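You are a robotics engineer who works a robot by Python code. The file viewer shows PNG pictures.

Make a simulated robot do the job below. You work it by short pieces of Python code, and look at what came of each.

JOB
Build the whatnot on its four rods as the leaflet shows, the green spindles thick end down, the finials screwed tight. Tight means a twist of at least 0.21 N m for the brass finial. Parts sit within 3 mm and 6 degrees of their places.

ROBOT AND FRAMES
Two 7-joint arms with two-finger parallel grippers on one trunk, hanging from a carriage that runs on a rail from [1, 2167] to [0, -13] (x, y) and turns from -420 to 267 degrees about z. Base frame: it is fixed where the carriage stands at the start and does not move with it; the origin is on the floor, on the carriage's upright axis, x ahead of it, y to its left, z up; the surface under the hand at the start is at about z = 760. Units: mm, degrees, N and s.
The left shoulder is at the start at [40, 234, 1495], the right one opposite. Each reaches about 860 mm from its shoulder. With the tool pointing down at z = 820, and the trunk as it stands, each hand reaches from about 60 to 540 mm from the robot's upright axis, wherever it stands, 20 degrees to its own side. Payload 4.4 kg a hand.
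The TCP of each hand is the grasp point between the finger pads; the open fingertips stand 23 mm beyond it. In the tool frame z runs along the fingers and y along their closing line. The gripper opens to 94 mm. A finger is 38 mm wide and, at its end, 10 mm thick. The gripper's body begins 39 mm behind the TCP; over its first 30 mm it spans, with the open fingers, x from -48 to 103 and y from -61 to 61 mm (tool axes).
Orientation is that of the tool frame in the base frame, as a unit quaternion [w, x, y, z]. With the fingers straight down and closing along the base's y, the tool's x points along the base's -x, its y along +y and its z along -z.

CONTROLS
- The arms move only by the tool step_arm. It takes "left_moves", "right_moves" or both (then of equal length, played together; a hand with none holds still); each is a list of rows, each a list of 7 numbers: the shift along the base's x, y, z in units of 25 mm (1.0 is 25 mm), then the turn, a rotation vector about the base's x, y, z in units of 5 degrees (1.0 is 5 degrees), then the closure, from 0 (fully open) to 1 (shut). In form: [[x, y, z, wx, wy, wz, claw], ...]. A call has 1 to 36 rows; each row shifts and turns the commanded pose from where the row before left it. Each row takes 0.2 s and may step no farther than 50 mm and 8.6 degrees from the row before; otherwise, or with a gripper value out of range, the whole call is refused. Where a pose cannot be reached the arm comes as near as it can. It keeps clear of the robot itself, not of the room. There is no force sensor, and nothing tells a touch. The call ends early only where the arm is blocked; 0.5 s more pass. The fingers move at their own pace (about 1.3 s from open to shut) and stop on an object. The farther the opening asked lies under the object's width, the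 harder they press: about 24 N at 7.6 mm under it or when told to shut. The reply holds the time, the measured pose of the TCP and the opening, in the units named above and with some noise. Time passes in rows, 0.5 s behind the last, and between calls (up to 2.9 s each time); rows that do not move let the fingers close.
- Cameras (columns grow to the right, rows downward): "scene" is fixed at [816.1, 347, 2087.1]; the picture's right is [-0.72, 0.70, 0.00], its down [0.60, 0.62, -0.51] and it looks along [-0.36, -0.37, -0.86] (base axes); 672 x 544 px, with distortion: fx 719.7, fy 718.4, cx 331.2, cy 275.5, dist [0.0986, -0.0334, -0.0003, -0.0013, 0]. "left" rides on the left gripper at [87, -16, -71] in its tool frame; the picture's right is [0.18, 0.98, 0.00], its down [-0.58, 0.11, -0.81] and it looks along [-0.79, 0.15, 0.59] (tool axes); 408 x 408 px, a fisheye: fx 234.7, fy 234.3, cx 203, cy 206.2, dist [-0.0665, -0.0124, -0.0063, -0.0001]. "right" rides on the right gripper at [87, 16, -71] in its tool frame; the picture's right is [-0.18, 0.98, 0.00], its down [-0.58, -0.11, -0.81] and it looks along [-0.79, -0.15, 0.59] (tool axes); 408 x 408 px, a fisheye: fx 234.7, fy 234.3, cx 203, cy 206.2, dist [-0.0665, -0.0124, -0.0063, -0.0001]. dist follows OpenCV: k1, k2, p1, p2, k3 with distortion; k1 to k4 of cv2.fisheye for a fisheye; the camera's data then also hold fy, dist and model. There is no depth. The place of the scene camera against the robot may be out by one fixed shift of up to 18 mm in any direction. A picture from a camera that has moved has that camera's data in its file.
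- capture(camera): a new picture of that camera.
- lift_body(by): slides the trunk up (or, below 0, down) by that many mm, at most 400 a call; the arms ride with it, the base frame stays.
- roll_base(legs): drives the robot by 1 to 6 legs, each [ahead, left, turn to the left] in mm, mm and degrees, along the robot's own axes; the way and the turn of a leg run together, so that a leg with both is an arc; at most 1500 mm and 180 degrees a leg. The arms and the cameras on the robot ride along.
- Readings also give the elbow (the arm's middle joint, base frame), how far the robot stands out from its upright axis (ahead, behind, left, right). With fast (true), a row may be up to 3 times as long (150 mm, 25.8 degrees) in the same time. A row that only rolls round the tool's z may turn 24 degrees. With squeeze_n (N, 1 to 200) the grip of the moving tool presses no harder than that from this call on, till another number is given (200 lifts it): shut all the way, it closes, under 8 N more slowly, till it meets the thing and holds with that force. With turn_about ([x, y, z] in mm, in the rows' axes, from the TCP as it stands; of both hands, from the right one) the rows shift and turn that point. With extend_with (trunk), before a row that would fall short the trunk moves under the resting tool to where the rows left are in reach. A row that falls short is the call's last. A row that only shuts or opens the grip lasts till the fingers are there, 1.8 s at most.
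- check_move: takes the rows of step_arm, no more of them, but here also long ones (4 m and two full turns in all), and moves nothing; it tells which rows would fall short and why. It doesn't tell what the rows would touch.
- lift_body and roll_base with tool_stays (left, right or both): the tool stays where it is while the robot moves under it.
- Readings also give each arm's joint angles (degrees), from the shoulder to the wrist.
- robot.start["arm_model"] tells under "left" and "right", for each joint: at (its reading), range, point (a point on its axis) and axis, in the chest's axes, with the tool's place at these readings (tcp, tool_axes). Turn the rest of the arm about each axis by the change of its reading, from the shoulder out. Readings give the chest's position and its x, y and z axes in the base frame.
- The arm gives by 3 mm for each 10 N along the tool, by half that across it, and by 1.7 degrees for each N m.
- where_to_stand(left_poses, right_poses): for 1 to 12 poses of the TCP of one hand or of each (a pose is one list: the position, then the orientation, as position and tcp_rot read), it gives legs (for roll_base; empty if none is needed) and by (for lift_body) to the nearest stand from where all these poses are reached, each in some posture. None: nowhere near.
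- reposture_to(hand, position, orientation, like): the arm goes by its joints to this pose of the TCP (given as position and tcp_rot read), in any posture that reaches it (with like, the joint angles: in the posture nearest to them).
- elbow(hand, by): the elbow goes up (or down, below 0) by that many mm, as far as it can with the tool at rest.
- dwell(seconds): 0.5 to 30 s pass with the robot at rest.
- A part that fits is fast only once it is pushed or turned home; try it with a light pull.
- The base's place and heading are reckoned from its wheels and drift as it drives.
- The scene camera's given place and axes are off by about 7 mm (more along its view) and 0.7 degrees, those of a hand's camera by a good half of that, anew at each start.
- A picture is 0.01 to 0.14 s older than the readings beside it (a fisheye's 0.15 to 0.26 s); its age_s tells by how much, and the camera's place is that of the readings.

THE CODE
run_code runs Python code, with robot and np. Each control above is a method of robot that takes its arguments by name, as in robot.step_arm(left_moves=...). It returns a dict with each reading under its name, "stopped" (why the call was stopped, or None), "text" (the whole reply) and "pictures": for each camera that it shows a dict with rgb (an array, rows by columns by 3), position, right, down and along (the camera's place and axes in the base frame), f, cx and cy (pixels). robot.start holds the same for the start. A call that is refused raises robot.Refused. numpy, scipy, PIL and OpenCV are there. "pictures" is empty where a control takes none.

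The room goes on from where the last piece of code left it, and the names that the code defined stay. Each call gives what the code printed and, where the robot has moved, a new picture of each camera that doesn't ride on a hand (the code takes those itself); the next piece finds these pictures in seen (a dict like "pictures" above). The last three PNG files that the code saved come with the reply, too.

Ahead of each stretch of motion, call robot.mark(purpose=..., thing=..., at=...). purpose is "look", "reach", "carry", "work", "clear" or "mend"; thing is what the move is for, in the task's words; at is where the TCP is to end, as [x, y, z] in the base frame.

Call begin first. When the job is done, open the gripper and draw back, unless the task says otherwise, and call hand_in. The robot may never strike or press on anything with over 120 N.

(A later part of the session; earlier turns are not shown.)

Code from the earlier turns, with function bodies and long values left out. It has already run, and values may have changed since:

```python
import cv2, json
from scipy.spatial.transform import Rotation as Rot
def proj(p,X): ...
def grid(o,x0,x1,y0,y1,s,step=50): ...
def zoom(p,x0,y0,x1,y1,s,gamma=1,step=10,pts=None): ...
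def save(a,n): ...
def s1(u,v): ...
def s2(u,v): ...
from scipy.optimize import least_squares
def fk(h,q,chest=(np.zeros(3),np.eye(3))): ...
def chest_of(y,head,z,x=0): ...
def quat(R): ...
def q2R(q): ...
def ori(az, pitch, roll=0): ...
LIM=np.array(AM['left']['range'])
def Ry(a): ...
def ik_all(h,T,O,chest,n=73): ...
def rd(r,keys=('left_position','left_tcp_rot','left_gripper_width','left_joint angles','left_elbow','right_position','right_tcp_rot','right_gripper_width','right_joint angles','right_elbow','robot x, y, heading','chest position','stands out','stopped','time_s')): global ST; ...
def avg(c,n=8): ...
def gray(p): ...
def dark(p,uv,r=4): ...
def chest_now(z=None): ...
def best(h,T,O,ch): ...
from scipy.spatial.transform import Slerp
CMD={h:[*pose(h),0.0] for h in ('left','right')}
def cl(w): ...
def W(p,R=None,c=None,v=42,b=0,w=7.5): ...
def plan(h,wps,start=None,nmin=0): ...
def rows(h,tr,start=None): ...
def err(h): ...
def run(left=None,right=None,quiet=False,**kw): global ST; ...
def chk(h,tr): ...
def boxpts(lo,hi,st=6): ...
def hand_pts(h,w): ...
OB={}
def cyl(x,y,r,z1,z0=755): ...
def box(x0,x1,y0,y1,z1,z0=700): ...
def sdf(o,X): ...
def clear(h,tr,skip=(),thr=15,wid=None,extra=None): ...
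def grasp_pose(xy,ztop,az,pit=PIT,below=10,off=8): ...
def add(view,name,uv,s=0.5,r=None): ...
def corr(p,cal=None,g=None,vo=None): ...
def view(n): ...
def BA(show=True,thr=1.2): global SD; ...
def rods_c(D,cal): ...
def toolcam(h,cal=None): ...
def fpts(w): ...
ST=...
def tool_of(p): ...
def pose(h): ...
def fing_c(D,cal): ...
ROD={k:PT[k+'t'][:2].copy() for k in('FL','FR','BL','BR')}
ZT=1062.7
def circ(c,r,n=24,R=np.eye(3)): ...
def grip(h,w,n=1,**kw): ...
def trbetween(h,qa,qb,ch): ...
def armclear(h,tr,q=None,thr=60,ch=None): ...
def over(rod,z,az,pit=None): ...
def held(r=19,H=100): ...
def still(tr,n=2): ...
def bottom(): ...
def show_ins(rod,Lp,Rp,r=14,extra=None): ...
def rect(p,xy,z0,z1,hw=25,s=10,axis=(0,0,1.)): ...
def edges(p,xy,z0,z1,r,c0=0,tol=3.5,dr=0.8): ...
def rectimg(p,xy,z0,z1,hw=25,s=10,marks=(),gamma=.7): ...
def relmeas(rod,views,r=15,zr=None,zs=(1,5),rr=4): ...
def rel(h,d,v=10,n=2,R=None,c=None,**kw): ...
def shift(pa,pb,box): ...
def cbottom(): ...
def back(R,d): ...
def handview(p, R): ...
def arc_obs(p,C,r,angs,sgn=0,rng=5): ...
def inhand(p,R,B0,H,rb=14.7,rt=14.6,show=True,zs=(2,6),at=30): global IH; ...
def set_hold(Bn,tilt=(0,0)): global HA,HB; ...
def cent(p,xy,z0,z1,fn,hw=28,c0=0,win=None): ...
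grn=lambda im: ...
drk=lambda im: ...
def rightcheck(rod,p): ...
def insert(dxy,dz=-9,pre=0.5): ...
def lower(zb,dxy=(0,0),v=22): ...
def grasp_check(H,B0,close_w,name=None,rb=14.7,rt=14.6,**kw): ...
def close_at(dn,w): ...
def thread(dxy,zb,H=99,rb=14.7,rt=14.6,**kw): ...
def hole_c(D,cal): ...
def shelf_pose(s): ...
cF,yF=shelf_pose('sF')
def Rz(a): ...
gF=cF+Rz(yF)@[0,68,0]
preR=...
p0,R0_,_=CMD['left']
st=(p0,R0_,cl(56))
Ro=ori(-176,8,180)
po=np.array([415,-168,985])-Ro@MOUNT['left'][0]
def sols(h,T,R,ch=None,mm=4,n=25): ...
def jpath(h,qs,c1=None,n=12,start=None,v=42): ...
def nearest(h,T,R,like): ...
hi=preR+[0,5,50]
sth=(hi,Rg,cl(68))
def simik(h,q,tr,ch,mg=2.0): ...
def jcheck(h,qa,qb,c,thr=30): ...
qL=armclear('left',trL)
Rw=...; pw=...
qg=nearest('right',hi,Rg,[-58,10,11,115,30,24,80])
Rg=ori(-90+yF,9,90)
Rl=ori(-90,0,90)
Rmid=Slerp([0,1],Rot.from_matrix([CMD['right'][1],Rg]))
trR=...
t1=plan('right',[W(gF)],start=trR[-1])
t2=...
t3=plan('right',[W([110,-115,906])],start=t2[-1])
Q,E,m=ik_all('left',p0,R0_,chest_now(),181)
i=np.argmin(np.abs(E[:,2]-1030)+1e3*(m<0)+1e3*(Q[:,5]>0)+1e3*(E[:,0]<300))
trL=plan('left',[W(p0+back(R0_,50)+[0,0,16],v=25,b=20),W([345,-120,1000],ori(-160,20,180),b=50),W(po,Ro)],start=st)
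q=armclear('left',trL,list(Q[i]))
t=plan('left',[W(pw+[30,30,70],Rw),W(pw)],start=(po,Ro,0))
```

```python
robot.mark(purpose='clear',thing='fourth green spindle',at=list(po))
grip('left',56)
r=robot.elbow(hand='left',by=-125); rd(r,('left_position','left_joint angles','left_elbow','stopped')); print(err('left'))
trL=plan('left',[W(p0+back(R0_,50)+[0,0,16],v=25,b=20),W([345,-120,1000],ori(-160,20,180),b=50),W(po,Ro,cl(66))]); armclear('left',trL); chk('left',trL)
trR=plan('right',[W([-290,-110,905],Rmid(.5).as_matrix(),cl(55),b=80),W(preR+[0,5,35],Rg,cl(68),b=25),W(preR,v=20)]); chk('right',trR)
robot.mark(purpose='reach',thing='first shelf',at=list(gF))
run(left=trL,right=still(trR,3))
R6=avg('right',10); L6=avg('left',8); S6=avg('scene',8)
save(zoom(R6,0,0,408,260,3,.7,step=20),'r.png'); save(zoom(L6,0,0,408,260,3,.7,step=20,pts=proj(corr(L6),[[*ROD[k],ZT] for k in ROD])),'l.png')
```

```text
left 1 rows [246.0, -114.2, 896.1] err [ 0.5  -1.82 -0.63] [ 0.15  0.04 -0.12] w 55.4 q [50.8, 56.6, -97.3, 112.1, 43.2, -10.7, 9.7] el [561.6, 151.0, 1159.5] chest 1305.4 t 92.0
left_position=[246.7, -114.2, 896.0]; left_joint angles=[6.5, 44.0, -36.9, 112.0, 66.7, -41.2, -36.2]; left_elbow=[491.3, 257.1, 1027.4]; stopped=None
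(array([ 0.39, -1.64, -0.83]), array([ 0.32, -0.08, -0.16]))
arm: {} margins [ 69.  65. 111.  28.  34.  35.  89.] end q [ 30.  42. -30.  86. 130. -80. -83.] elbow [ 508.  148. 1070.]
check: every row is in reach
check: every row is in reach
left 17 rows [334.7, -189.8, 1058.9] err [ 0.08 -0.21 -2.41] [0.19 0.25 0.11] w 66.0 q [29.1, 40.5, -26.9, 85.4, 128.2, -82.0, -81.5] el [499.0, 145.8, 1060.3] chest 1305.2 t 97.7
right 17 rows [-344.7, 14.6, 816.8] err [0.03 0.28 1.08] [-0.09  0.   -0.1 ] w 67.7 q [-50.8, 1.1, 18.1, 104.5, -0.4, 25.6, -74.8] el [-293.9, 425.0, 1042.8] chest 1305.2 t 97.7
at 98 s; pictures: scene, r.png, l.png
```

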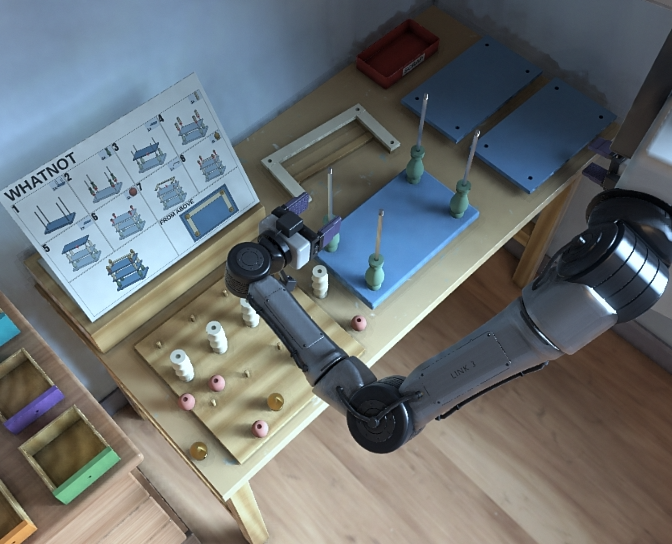

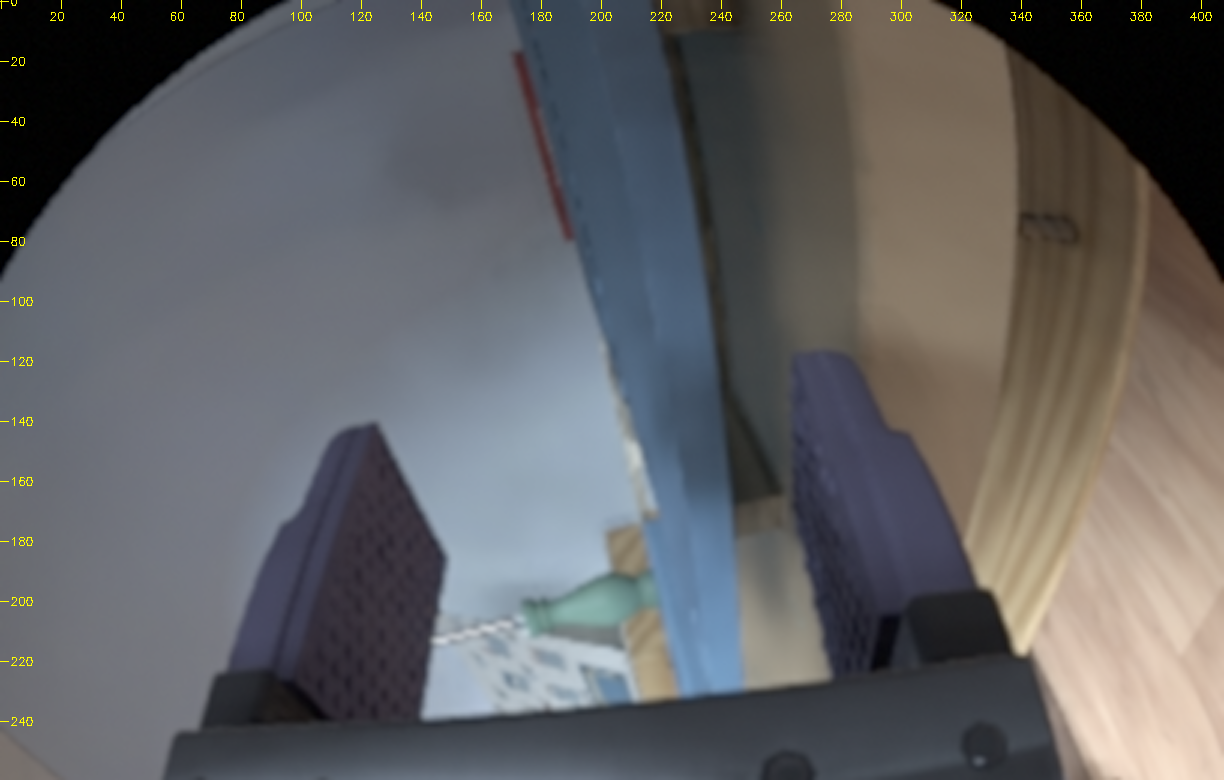

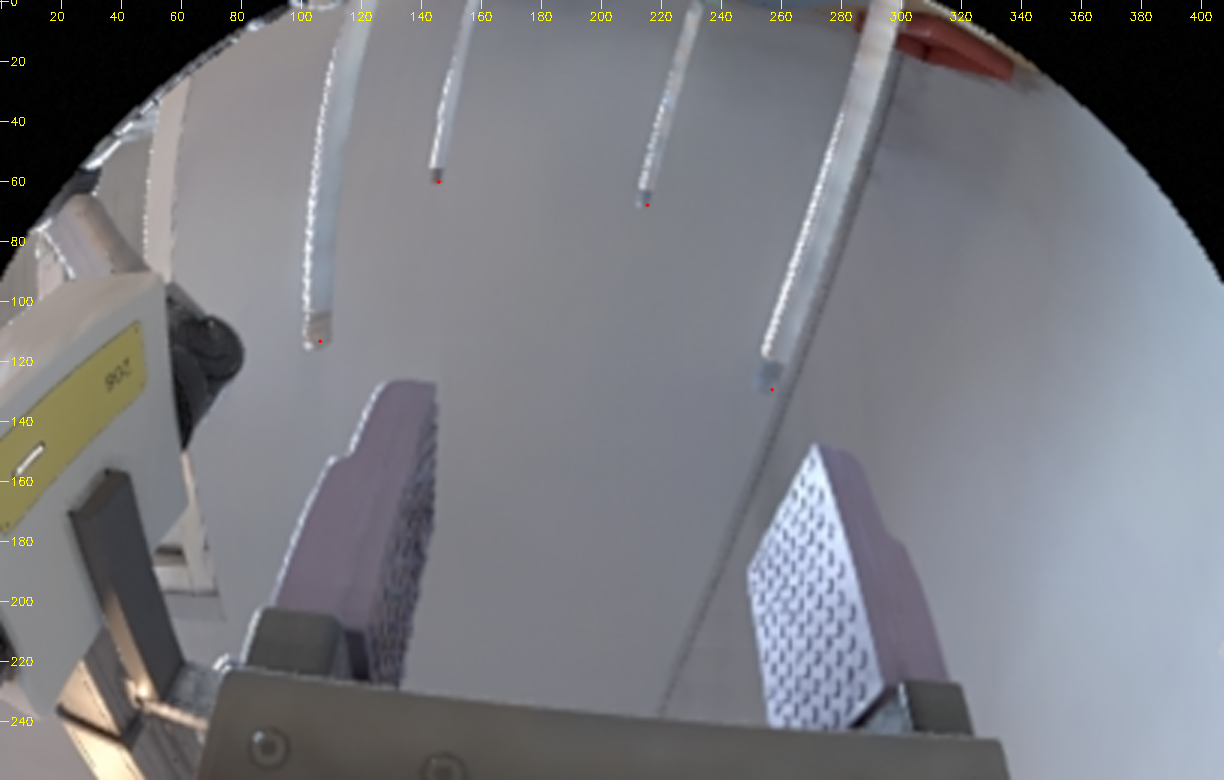

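```python
def planeimg(p,o,eu,ev,ur,vr,s=5,gamma=.6,step=10):
    q=corr(p); us=np.arange(ur[0],ur[1],np.sign(ur[1]-ur[0])/s); vs=np.arange(vr[0],vr[1],np.sign(vr[1]-vr[0])/s); U,Vv=np.meshgrid(us,vs)
    X=np.array(o,float)+U[...,None]*np.array(eu,float)+Vv[...,None]*np.array(ev,float)
    uv=proj(q,X.reshape(-1,3)).reshape(*U.shape,2).astype(np.float32)
    a=cv2.remap(np.asarray(p['rgb'],np.float32),uv[...,0],uv[...,1],cv2.INTER_CUBIC); a=np.ascontiguousarray((255*(np.clip(a,0,255)/255)**gamma).astype(np.uint8))
    for u in range(int(min(ur)//step+1)*step,int(max(ur)),step):
        c=int(abs(u-ur[0])*s); cv2.line(a,(c,0),(c,8),(255,255,0),1); cv2.putText(a,str(u),(c-12,20),0,.38,(255,255,0),1)
    for v in range(int(min(vr)//step+1)*step,int(max(vr)),step):
        r=int(abs(v-vr[0])*s); cv2.line(a,(0,r),(8,r),(255,255,0),1); cv2.putText(a,str(v),(10,r+4),0,.38,(255,255,0),1)
    return a
a=planeimg(R6,[0,-44.6,0],[1,-.0145,0],[0,0,1],(-180,-470),(830,730),5)
b=planeimg(R6,[0,0,760],[1,0,0],[0,1,0],(-180,-470),(-200,0),5,step=20)
save(np.vstack([a,b]),'r.png'); print(corr(R6)['position'])
```

```text
[-420.84   88.89  811.72]
at 98 s; pictures: r.png
```

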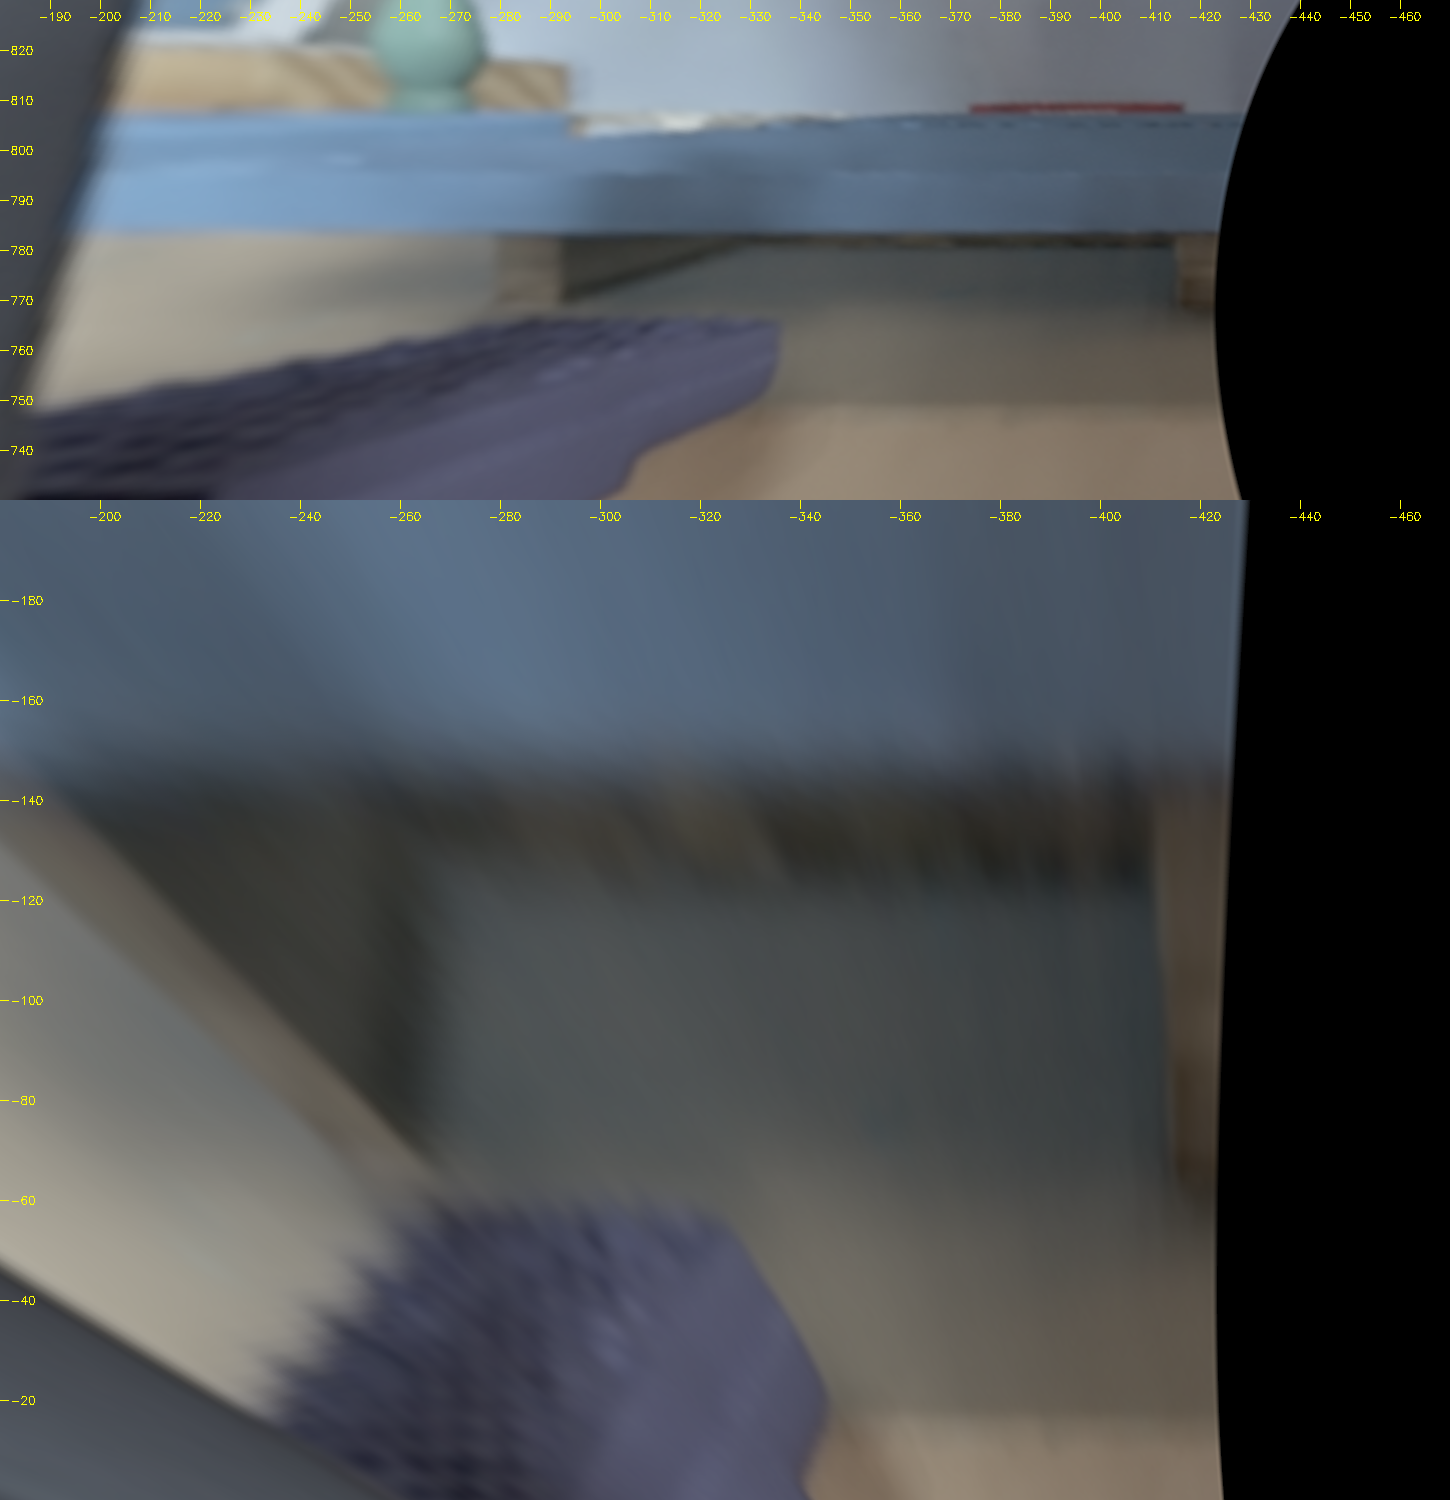

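```python
Rg=ori(-90+yF,8.5,90); gF=cF+Rz(yF)@[0,68,0]; gF[2]=811.8
tr=plan('right',[W(gF+[0.7,50,0],Rg,cl(70),v=16),W(gF,v=12)]); clear('right',tr,thr=12)
run(right=still(tr,2))
R7=avg('right',8); S7=avg('scene',6); print(shift(S6,S7,(520,168,540,186)))
a=planeimg(R7,[0,-44.6,0],[1,-.0145,0],[0,0,1],(-280,-470),(830,730),6)
save(zoom(R7,60,0,408,260,3,.7,step=20),'r.png')
```

```text
clear: {('table', 'fing'): (3.3, 2), ('sF', 'fing'): (5.3, 5), ('table', 'rail'): (7.1, 5)}
right 9 rows [-344.9, -63.9, 812.4] err [ 0.36 -1.45  0.68] [ 0.03  0.05 -0.07] w 69.8 q [-41.1, 4.5, 17.3, 102.1, 0.8, 18.1, -76.0] el [-304.4, 376.9, 1002.6] chest 1305.9 t 99.6
(array([0.07, 0.03], dtype=float32), 0.98)
at 100 s; pictures: scene, r.png
```

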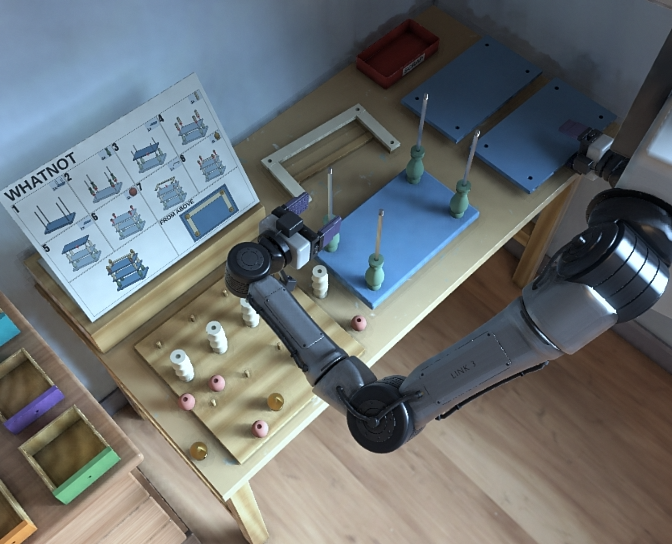

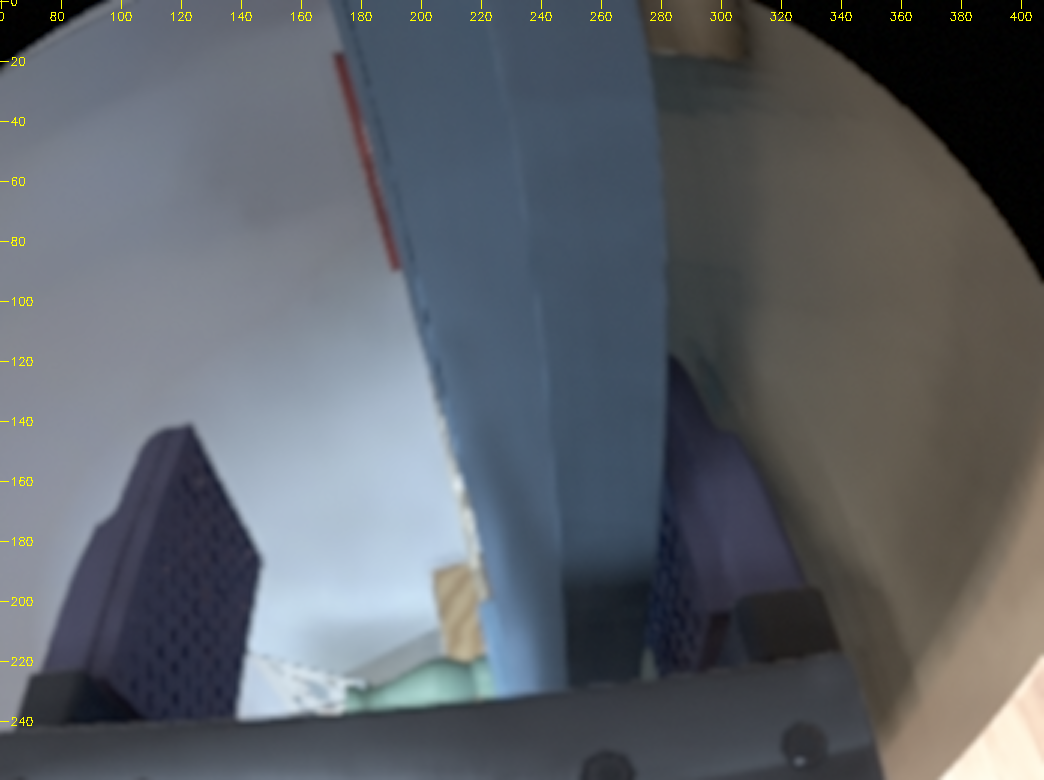

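```python
grip('right',0)
R8=avg('right',8); S8=avg('scene',8)
save(zoom(R8,60,0,408,260,3,.7,step=20),'r.png'); save(zoom(S8,450,60,640,210,6,.6),'s.png')
```

```text
right 1 rows [-344.6, -64.2, 809.1] err [ 0.14 -1.61 -1.34] [ 0.5   0.06 -0.02] w 11.9 q [-41.1, 4.6, 17.3, 102.0, 0.8, 17.7, -76.0] el [-306.1, 374.2, 1007.0] chest 1305.9 t 101.2
at 101 s; pictures: scene, r.png, s.png
```

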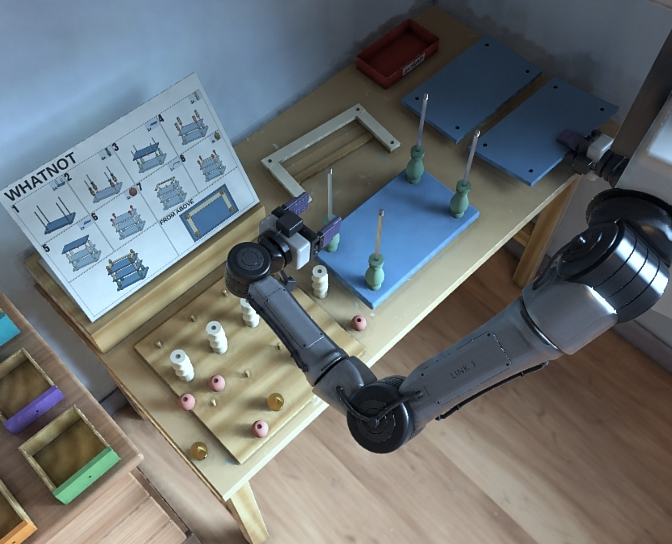

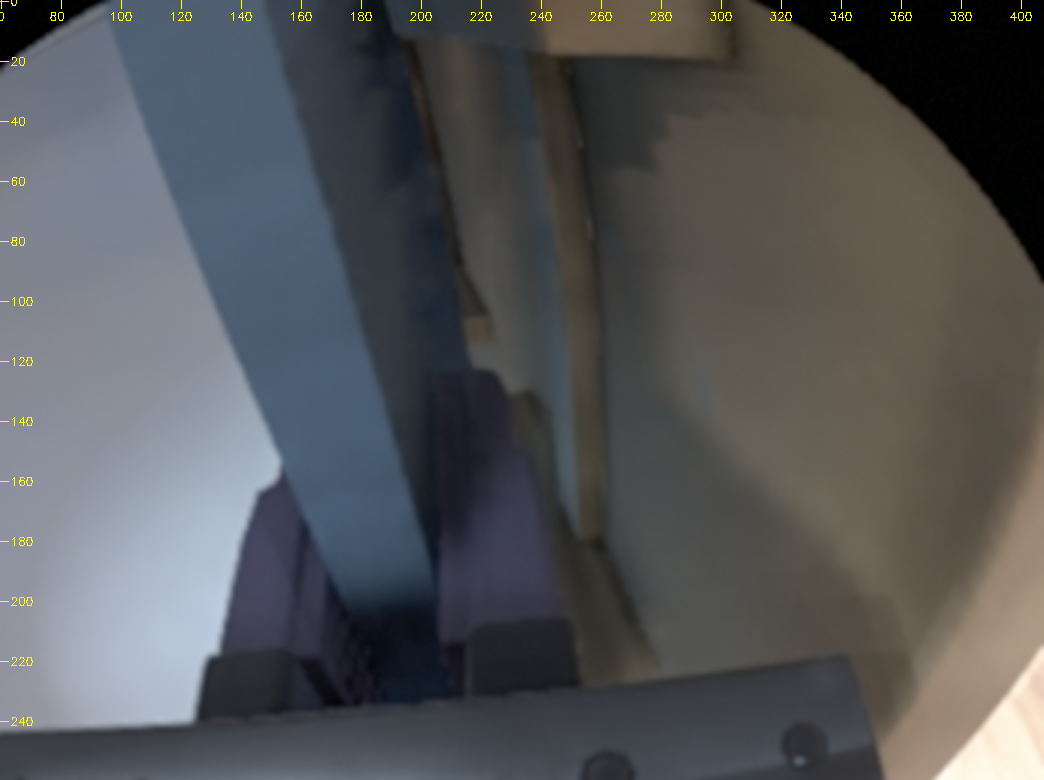

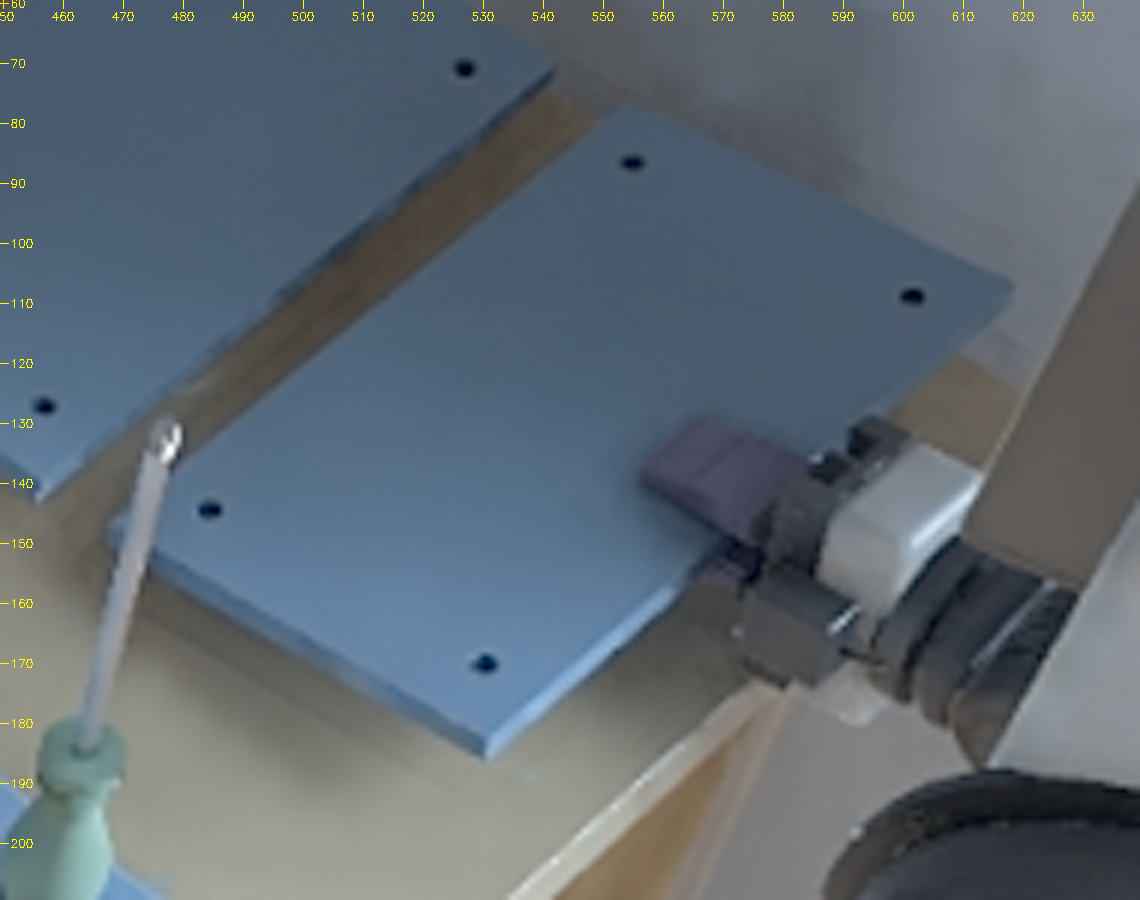

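```python
HO={'FL':(130,65),'FR':(-130,65),'BL':(130,-65),'BR':(-130,-65)}
def spts(z): return np.array([[*HO[k],z] for k in HO])
def fit_scene(S,c0,R0s,tcp,r=3,hz=6,sig=1.0):
    uv0=proj(corr(S),spts(hz)@R0s.T+c0); uv=np.array([dark(S,u,r) for u in uv0])
    def f(x):
        R=Rot.from_rotvec(np.radians(x[3:])).as_matrix()@R0s; c=c0+x[:3]
        return np.r_[(proj(corr(S),spts(hz)@R.T+c)-uv).ravel()/.12,(R[:,2]@(tcp-c))/sig,x[3:5]/.7]
    s=least_squares(f,np.zeros(6)); print('res',np.round(s.fun,1),'uv shift',np.round((uv-uv0).ravel(),1)); return c0+s.x[:3],Rot.from_rotvec(np.radians(s.x[3:])).as_matrix()@R0s
t,R=pose('right'); R0s=np.c_[-R[:,0],-R[:,2],-R[:,1]]; print(np.linalg.det(R0s),R0s)
c,Rs=fit_scene(S8,t+R[:,2]*67,R0s,t); SC=R.T@(c-t); SR=R.T@Rs; print(c,SC,np.degrees(Rot.from_matrix(Rs@R0s.T).as_rotvec()))
CEN=np.mean([ROD[k] for k in ROD],0); YAW=np.degrees(np.arctan2(*(ROD['FL']-ROD['FR']+ROD['BL']-ROD['BR'])[::-1])); print(CEN,YAW)
def shelf_to(c,Rs): R=Rs@SR.T; return np.array(c)-R@SC,R
def heldshelf(hx=160,hy=90,hz=6): return {'part':boxpts((-hx,-hy,-hz),(hx,hy,hz),15)@SR.T+SC}
pt,Rt=shelf_to([*CEN,ZT+6+12],Rot.from_euler('x',-0.5,degrees=True).as_matrix()@Rz(YAW)); print(pt)
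del OB['sF']; p0=CMD['right'][0]
OB['scrap']=box(-420,-190,-625,-490,805)
tr=plan('right',[W(p0+[2,0,45],v=15,b=25),W([-318,-205,1010],Rt,v=36,b=80),W([-268,-235,1104],v=36,b=45),W([-40,-185,1104],v=36,b=80),W(pt+[-12,-5,18],v=30,b=16),W(pt,v=12)])
print(len(tr)); armclear('right',tr); clear('right',tr,wid=12,extra=heldshelf(),thr=35); chk('right',tr)
```

```text
1.0000000000000004 [[ 1.    0.01 -0.  ]
 [-0.01  0.99 -0.16]
 [-0.    0.16  0.99]]
res [-0.   0.   0.2 -0.  -0.  -0.  -0.2  0.   0.1 -0.  -0.2] uv shift [-1.  -1.2 -1.5 -1.1 -1.  -1.  -1.5 -0.9]
[-345.1  -133.73  799.2 ] [ 1.17  0.1  71.4 ] [-0.01 -0.12  0.22]
[ 109.66 -183.3 ] -0.03550451433942052
[ 111.17 -111.91 1080.18]
26
arm: {} margins [ 22.   2. 104.   4.  70.  71.  86.] end q [-19. -20. -43. 117. -94. -44. -35.] elbow [-92. 283. 973.]
clear: {('table', 'rail'): (14.6, 0), ('table', 'palm'): (21.8, 0), ('table', 'part'): (29.1, 0), ('wall', 'part'): (29.2, 0), ('sB', 'part'): (29.9, 0), ('FR', 'box'): (17.9, 17), ('FR', 'palm'): (-3.2, 18), ('FR', 'rail'): (-2.4, 18), ('FR', 'wrist'): (28.9, 17), ('FR', 'fing'): (19.5, 19), ('BR', 'part'): (12.5, 25), ('FR', 'part'): (11.5, 25), ('FL', 'part'): (11.5, 25), ('BL', 'part'): (12.5, 25)}
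check: every row is in reach
at 101 s; pictures: scene
```

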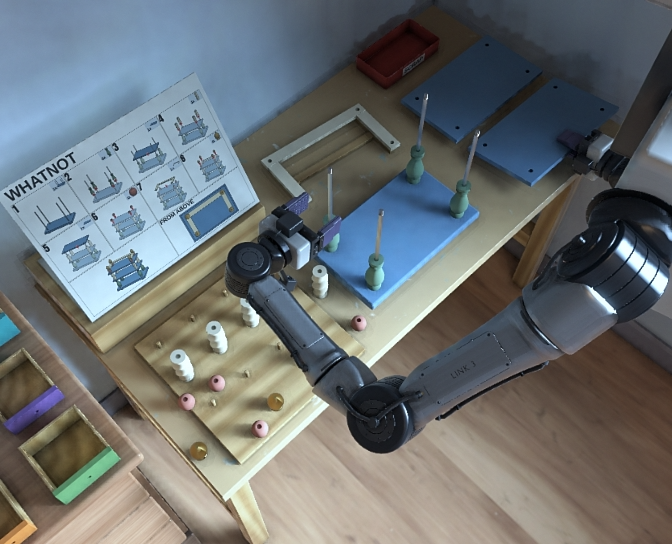

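```python
tr=plan('right',[W(p0+[2,0,45],v=15,b=25),W([-318,-215,1010],Rt,v=36,b=80),W([-262,-245,1140],v=36,b=55),W([-20,-170,1146],v=36,b=60),W([85,-120,1135],v=30,b=30),W(pt+[-3,0,14],v=20,b=10),W(pt,v=10)])
print(len(tr)); armclear('right',tr); clear('right',tr,wid=12,extra=heldshelf(),thr=35); chk('right',tr)
robot.mark(purpose='carry',thing='first shelf',at=[111,-112,906])
run(right=still(tr,4))
L9=avg('left',10); S9=avg('scene',10); R9=avg('right',8)
t,R=pose('right'); c=t+R@SC; Rs=R@SR
save(zoom(L9,60,20,330,190,5,.6,pts=proj(corr(L9),spts(-6)@Rs.T+c)),'l.png'); save(zoom(S9,290,50,520,250,6,.7,pts=proj(corr(S9),spts(6)@Rs.T+c)),'s.png'); save(zoom(R9,60,0,408,260,3,.7,step=20),'r.png')
```

```text
29
  short 14 [-4. -4. -4.]
  short 15 [ 1. -8. -6.]
  short 16 [ 3. -8. -6.]
  short 17 [ 3. -5. -4.]
arm: {('wall', 'fore'): (-4, 15), ('wall', 'elb'): (-32, 15), ('wall', 'up'): (-17, 15)} margins [ 22.  27.  55.   2. 104.   2.  95.] end q [  35.    7.  -87.  117.  -60. -111.  -20.] elbow [-189.  -50.  999.]
clear: {('table', 'rail'): (14.4, 0), ('table', 'palm'): (21.6, 0), ('table', 'part'): (28.9, 0), ('wall', 'part'): (29.2, 0), ('sB', 'part'): (29.8, 0), ('FR', 'rail'): (28.9, 20), ('FR', 'palm'): (32.8, 20), ('FL', 'part'): (11.5, 28), ('FR', 'part'): (11.5, 28), ('BL', 'part'): (12.5, 28), ('BR', 'part'): (12.5, 28)}
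check: every row is in reach
right 33 rows [108.3, -112.2, 1080.4] err [-0.62  0.08 -0.66] [-0.24 -0.16  0.18] w 11.9 q [-4.7, -7.9, -53.3, 117.8, -84.2, -64.3, -34.2] el [-147.6, 192.7, 935.1] chest 1304.7 t 108.4
at 108 s; pictures: scene, l.png, s.png, r.png
```

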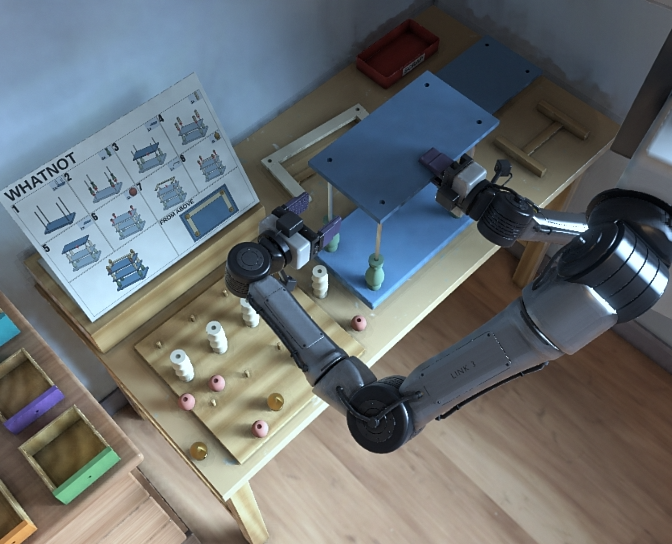

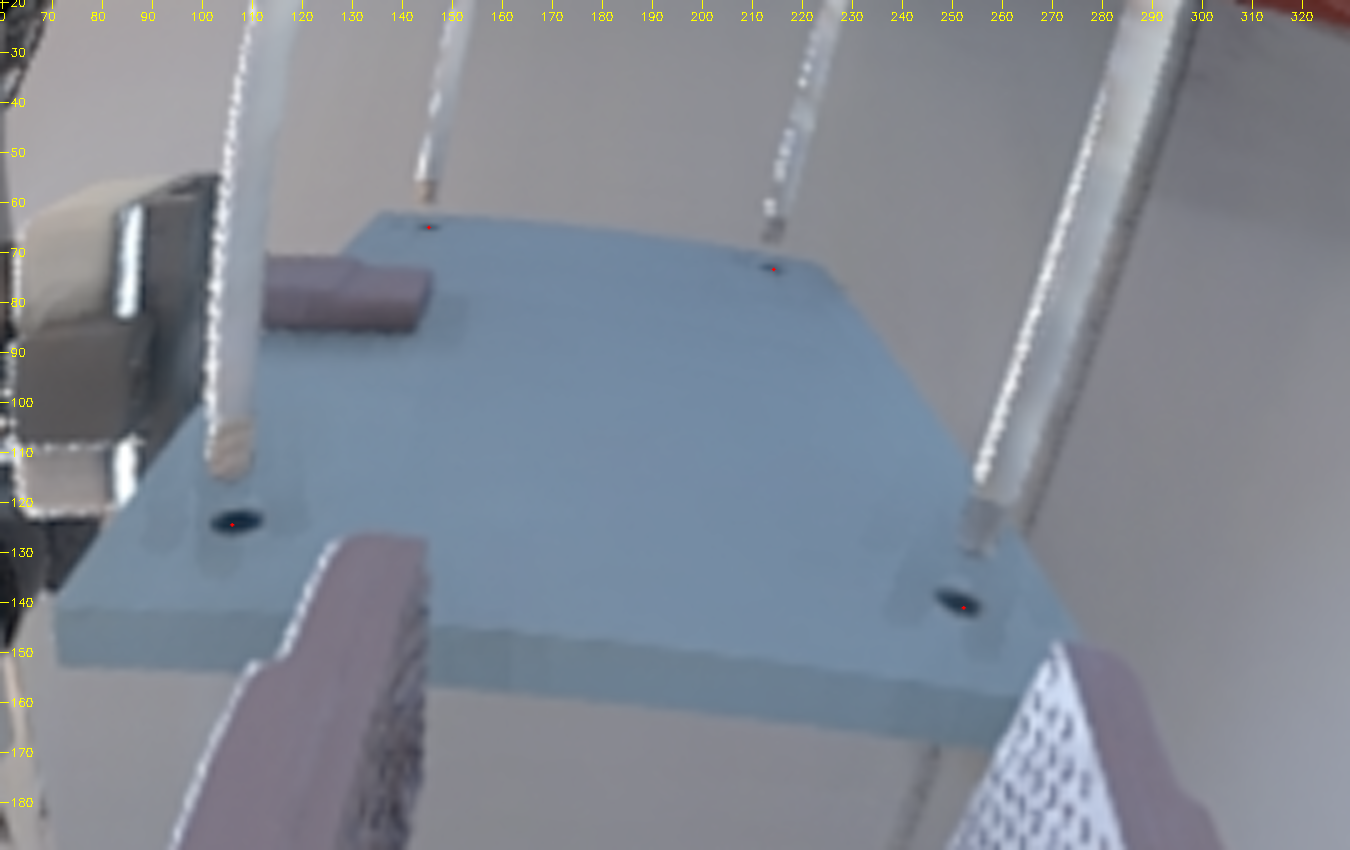

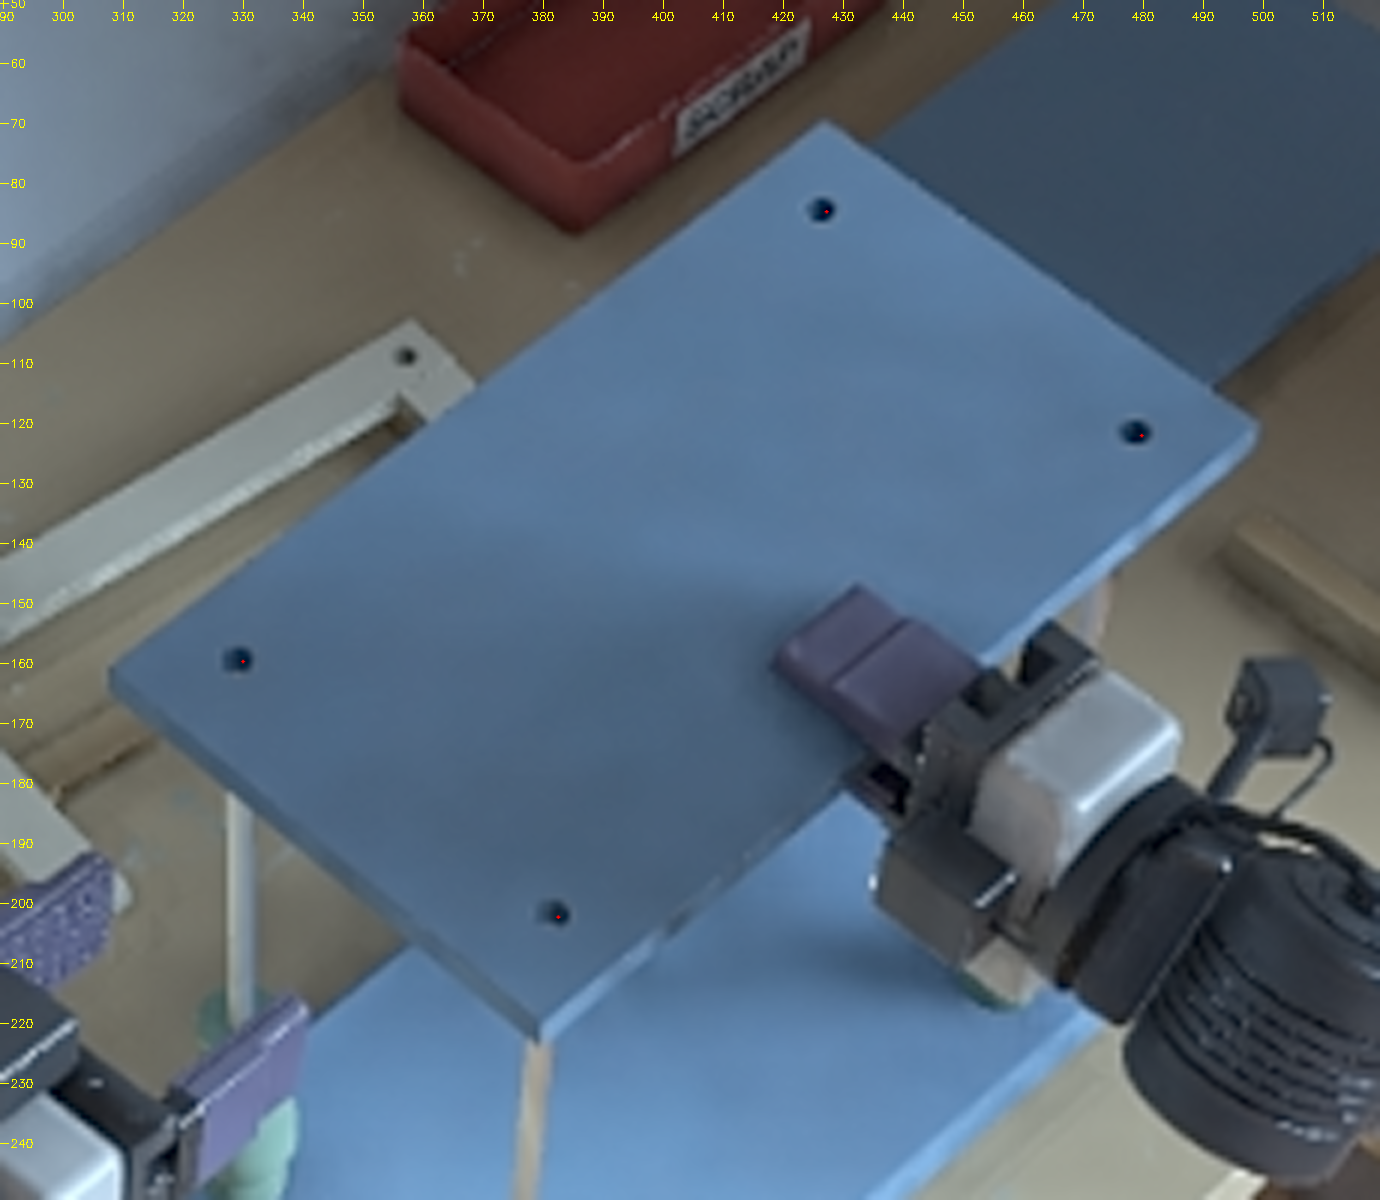

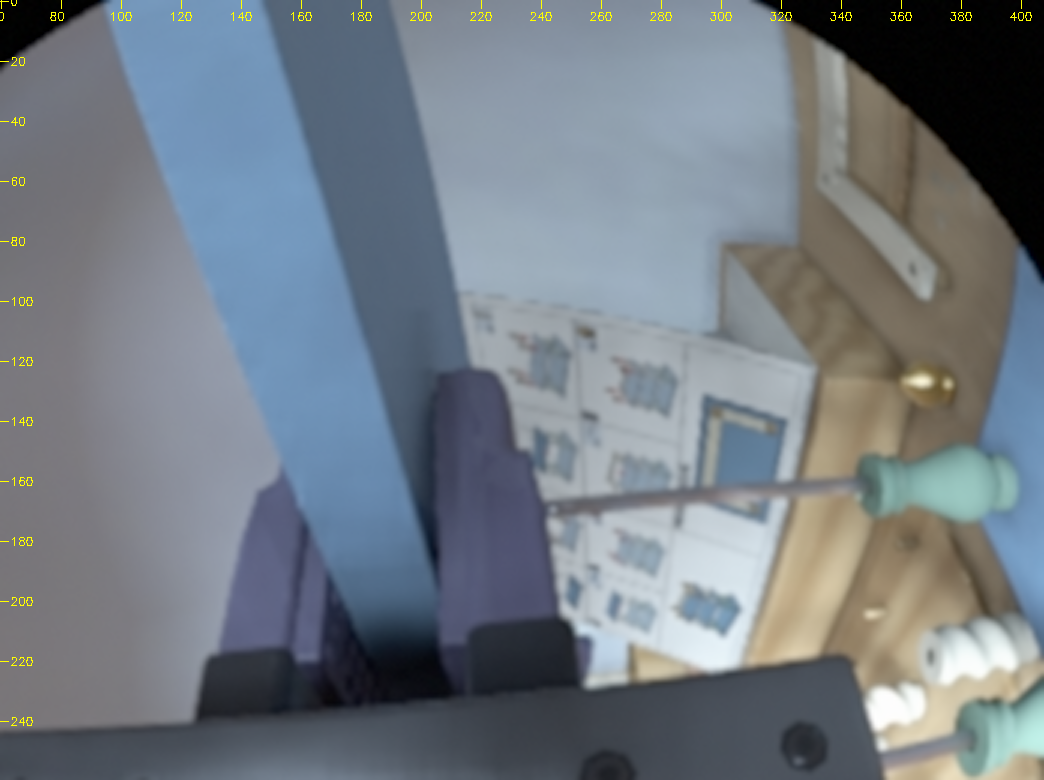

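```python
def rodline(p,k,zr):
    cs=[edges(p,ROD[k],a,b,4,tol=3.5,dr=.5) for a,b in zr]; z=[(a+b)/2 for a,b in zr]
    return np.array(z),np.array([c[0] for c in cs]),cs[0][2]
def holepos(p,k,z0,hw=9,hz=None):
    # centre of the dark hole on the upright plane through the rod: lateral, z
    q=corr(p); el=abs(np.arctan2(z0-q['position'][2],np.linalg.norm(ROD[k]-q['position'][:2]))); hz=hz or 5*np.tan(el)+4.5
    zc=z0; c0=0
    for it in range(3):
        im,us,zs,e=rect(p,ROD[k],zc-hz,zc+hz,hw=hw+4); g=np.linalg.norm(im,axis=2); U,Z=np.meshgrid(us,zs); rr=np.hypot((U-c0)/hw,(Z-zc)/hz)
        bg=np.median(g[(rr>.85)&(rr<1)]); mn=g[rr<1].min(); w=np.clip((bg-g)/(bg-mn)-.2,0,.3)*(rr<1); c0=(w*U).sum()/w.sum(); zc=(w*Z).sum()/w.sum()
    return c0,zc
def shelf_off(Lp,Sp,zbot,th=12,keys=('FL','BL','FR','BR'),show=True):
    A=[];b=[];ims=[];ims2=[]
    for p,ref,zh,zr in ((Lp,Lp,zbot,[(1038,1049),(1020,1035),(1000,1015),(980,995)]),(Sp,SREF,zbot+th,[(1030,1048),(1005,1025),(980,1000),(950,975)])):
        for k in keys:
            z,c,e=rodline(ref,k,zr); sl=np.polyfit(z,c,1); r0=c.mean()+0.5*sl[0]*(zh-z.mean())
            h,zz=holepos(p,k,zh); d=np.linalg.norm([*(ROD[k]-corr(p)['position'][:2])])
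            sg=(.2 if d<300 else .45) if p['cam']=='left' else .35
            print(p['cam'],k,'e',e,'rod',c,'hole',round(h,2),round(zz,1),'off',round(h-r0,2))
            r=ROD[k]-CEN; A.append(np.array([e[0],e[1],(-r[1]*e[0]+r[0]*e[1])/57.3])/sg); b.append((h-r0)/sg)
            (ims if p['cam']=='left' else ims2).append(rectimg(p,ROD[k],ZT-25,ZT+35,hw=15,marks=[(r0,4,ZT-20,ZT-10),(h,4.5,zz-2,zz+2)]))
    A=np.array(A);b=np.array(b); x=np.linalg.lstsq(A,b,rcond=None)[0]; print('shelf-rods dx,dy,yaw',x,'sd',np.sqrt(np.diag(np.linalg.inv(A.T@A))),'res',np.round(A@x-b,1))
    xl=np.linalg.lstsq(A[:len(keys)],b[:len(keys)],rcond=None)[0]; print('left only',xl)
    if show: save(np.vstack([np.hstack(ims),np.hstack(ims2)]),'i.png')
    return x
SREF=dict(S6); SREF['rgb']=(S6['rgb']+S7['rgb']+S8['rgb'])/3
print(c,np.degrees(Rot.from_matrix(Rs).as_rotvec()))
x=shelf_off(L9,S9,c[2]-6)
```

```text
[ 109.26 -183.23 1080.33] [-0.74 -0.16  0.14]
left FL e [-0.27 -0.96] rod [-0.75 -0.75 -0.65 -0.8 ] hole 0.52 1073.2 off 1.25
left BL e [ 0.42 -0.91] rod [-2.25 -1.3  -2.15 -2.1 ] hole -1.43 1075.0 off 0.43
left FR e [-0.11 -0.99] rod [-0.6  -1.9  -2.5  -2.25] hole 0.16 1072.9 off 1.14
left BR e [ 0.18 -0.98] rod [-1.9 -3.4 -3.  -3. ] hole 0.15 1074.4 off 2.57
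scene FL e [ 0.63 -0.78] rod [0.8 1.2 0.8 0.5] hole 0.06 1087.8 off -0.99
scene BL e [ 0.72 -0.69] rod [0.85 0.9  0.45 0.55] hole 0.77 1087.8 off -0.14
scene FR e [ 0.49 -0.87] rod [0.65 0.35 0.25 0.15] hole 1.85 1086.6 off 1.24
scene BR e [ 0.58 -0.81] rod [ 0.25 -0.1  -0.05 -0.  ] hole 1.48 1087.5 off 1.34
shelf-rods dx,dy,yaw [-1.26 -1.46  0.31] sd [0.27 0.14 0.06] res [-0.4 -0.6  2.6 -1.4  1.6  0.  -0.4 -0.3]
left only [-0.96 -1.38  0.22]
at 108 s; pictures: i.png
```

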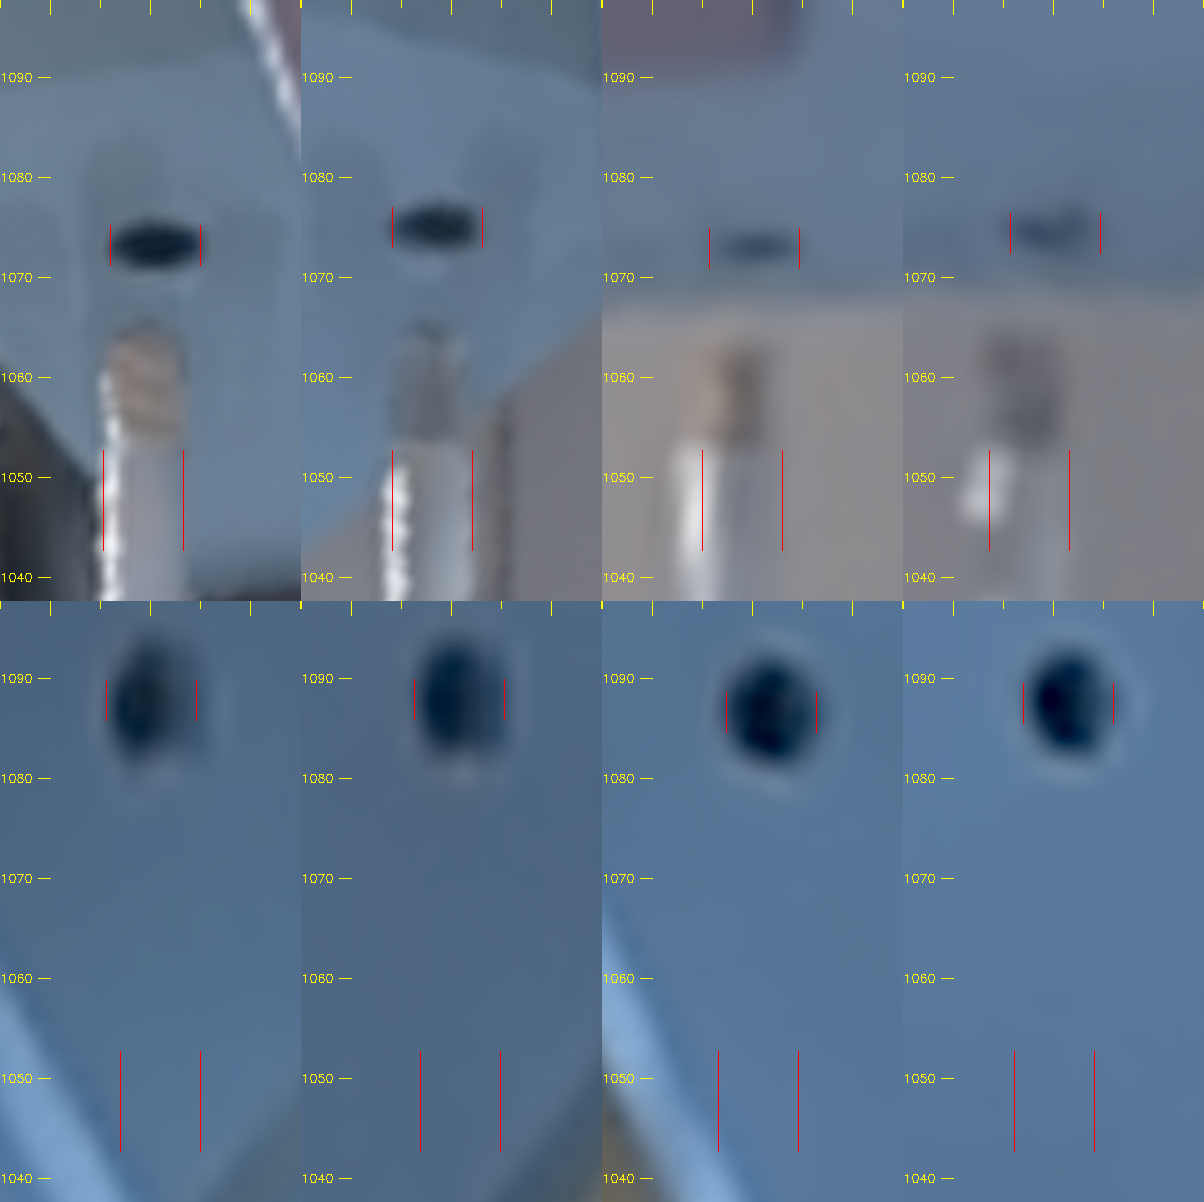

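```python
def shelf_move(d,rv,n=4,v=5):
    p,R,cc=CMD['right']; c=p+R@SC; dR=Rot.from_rotvec(np.radians(rv)).as_matrix(); R2=dR@R; p2=c+np.array(d,float)-R2@SC
    return run(right=still(plan('right',[W(p2,R2,v=v)]),n))
shelf_move([0.8,1.65,-6.5],[0.72,0.05,-0.38])
L9=avg('left',12); S9=avg('scene',10); t,R=pose('right'); c=t+R@SC; print(c,np.degrees(Rot.from_matrix(R@SR).as_rotvec()))
x=shelf_off(L9,S9,c[2]-6)
```

```text
right 7 rows [110.8, -111.1, 1074.0] err [-1.55 -0.31  0.3 ] [-0.03 -0.29  0.04] w 11.9 q [-5.1, -8.2, -53.2, 117.1, -84.4, -64.9, -33.7] el [-144.8, 191.2, 935.6] chest 1304.7 t 109.9
[ 108.96 -181.96 1074.52] [ 0.19 -0.23 -0.38]
left FL e [-0.27 -0.96] rod [-1.15 -0.65 -0.6  -0.8 ] hole 0.42 1067.5 off 1.36
left BL e [ 0.42 -0.91] rod [-2.25 -1.25 -2.1  -2.1 ] hole -1.71 1066.8 off 0.14
left FR e [-0.11 -0.99] rod [-0.6  -1.9  -2.4  -2.25] hole -1.57 1067.3 off -0.51
left BR e [ 0.18 -0.98] rod [-2.95 -3.3  -3.   -3.  ] hole -2.73 1064.2 off 0.37
scene FL e [ 0.63 -0.78] rod [0.8 1.2 0.8 0.5] hole 1.3 1080.6 off 0.27
scene BL e [ 0.72 -0.69] rod [0.85 0.9  0.45 0.55] hole 0.18 1081.4 off -0.71
scene FR e [ 0.49 -0.87] rod [0.65 0.35 0.25 0.15] hole 0.44 1079.0 off -0.16
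scene BR e [ 0.58 -0.81] rod [ 0.25 -0.1  -0.05 -0.  ] hole -0.34 1079.0 off -0.47
shelf-rods dx,dy,yaw [-1.32 -0.61 -0.17] sd [0.27 0.14 0.06] res [-0.5  0.6  1.9 -1.  -0.6  0.9 -0.6 -0.7]
left only [-1.47 -0.52 -0.22]
at 110 s; pictures: scene, i.png
```

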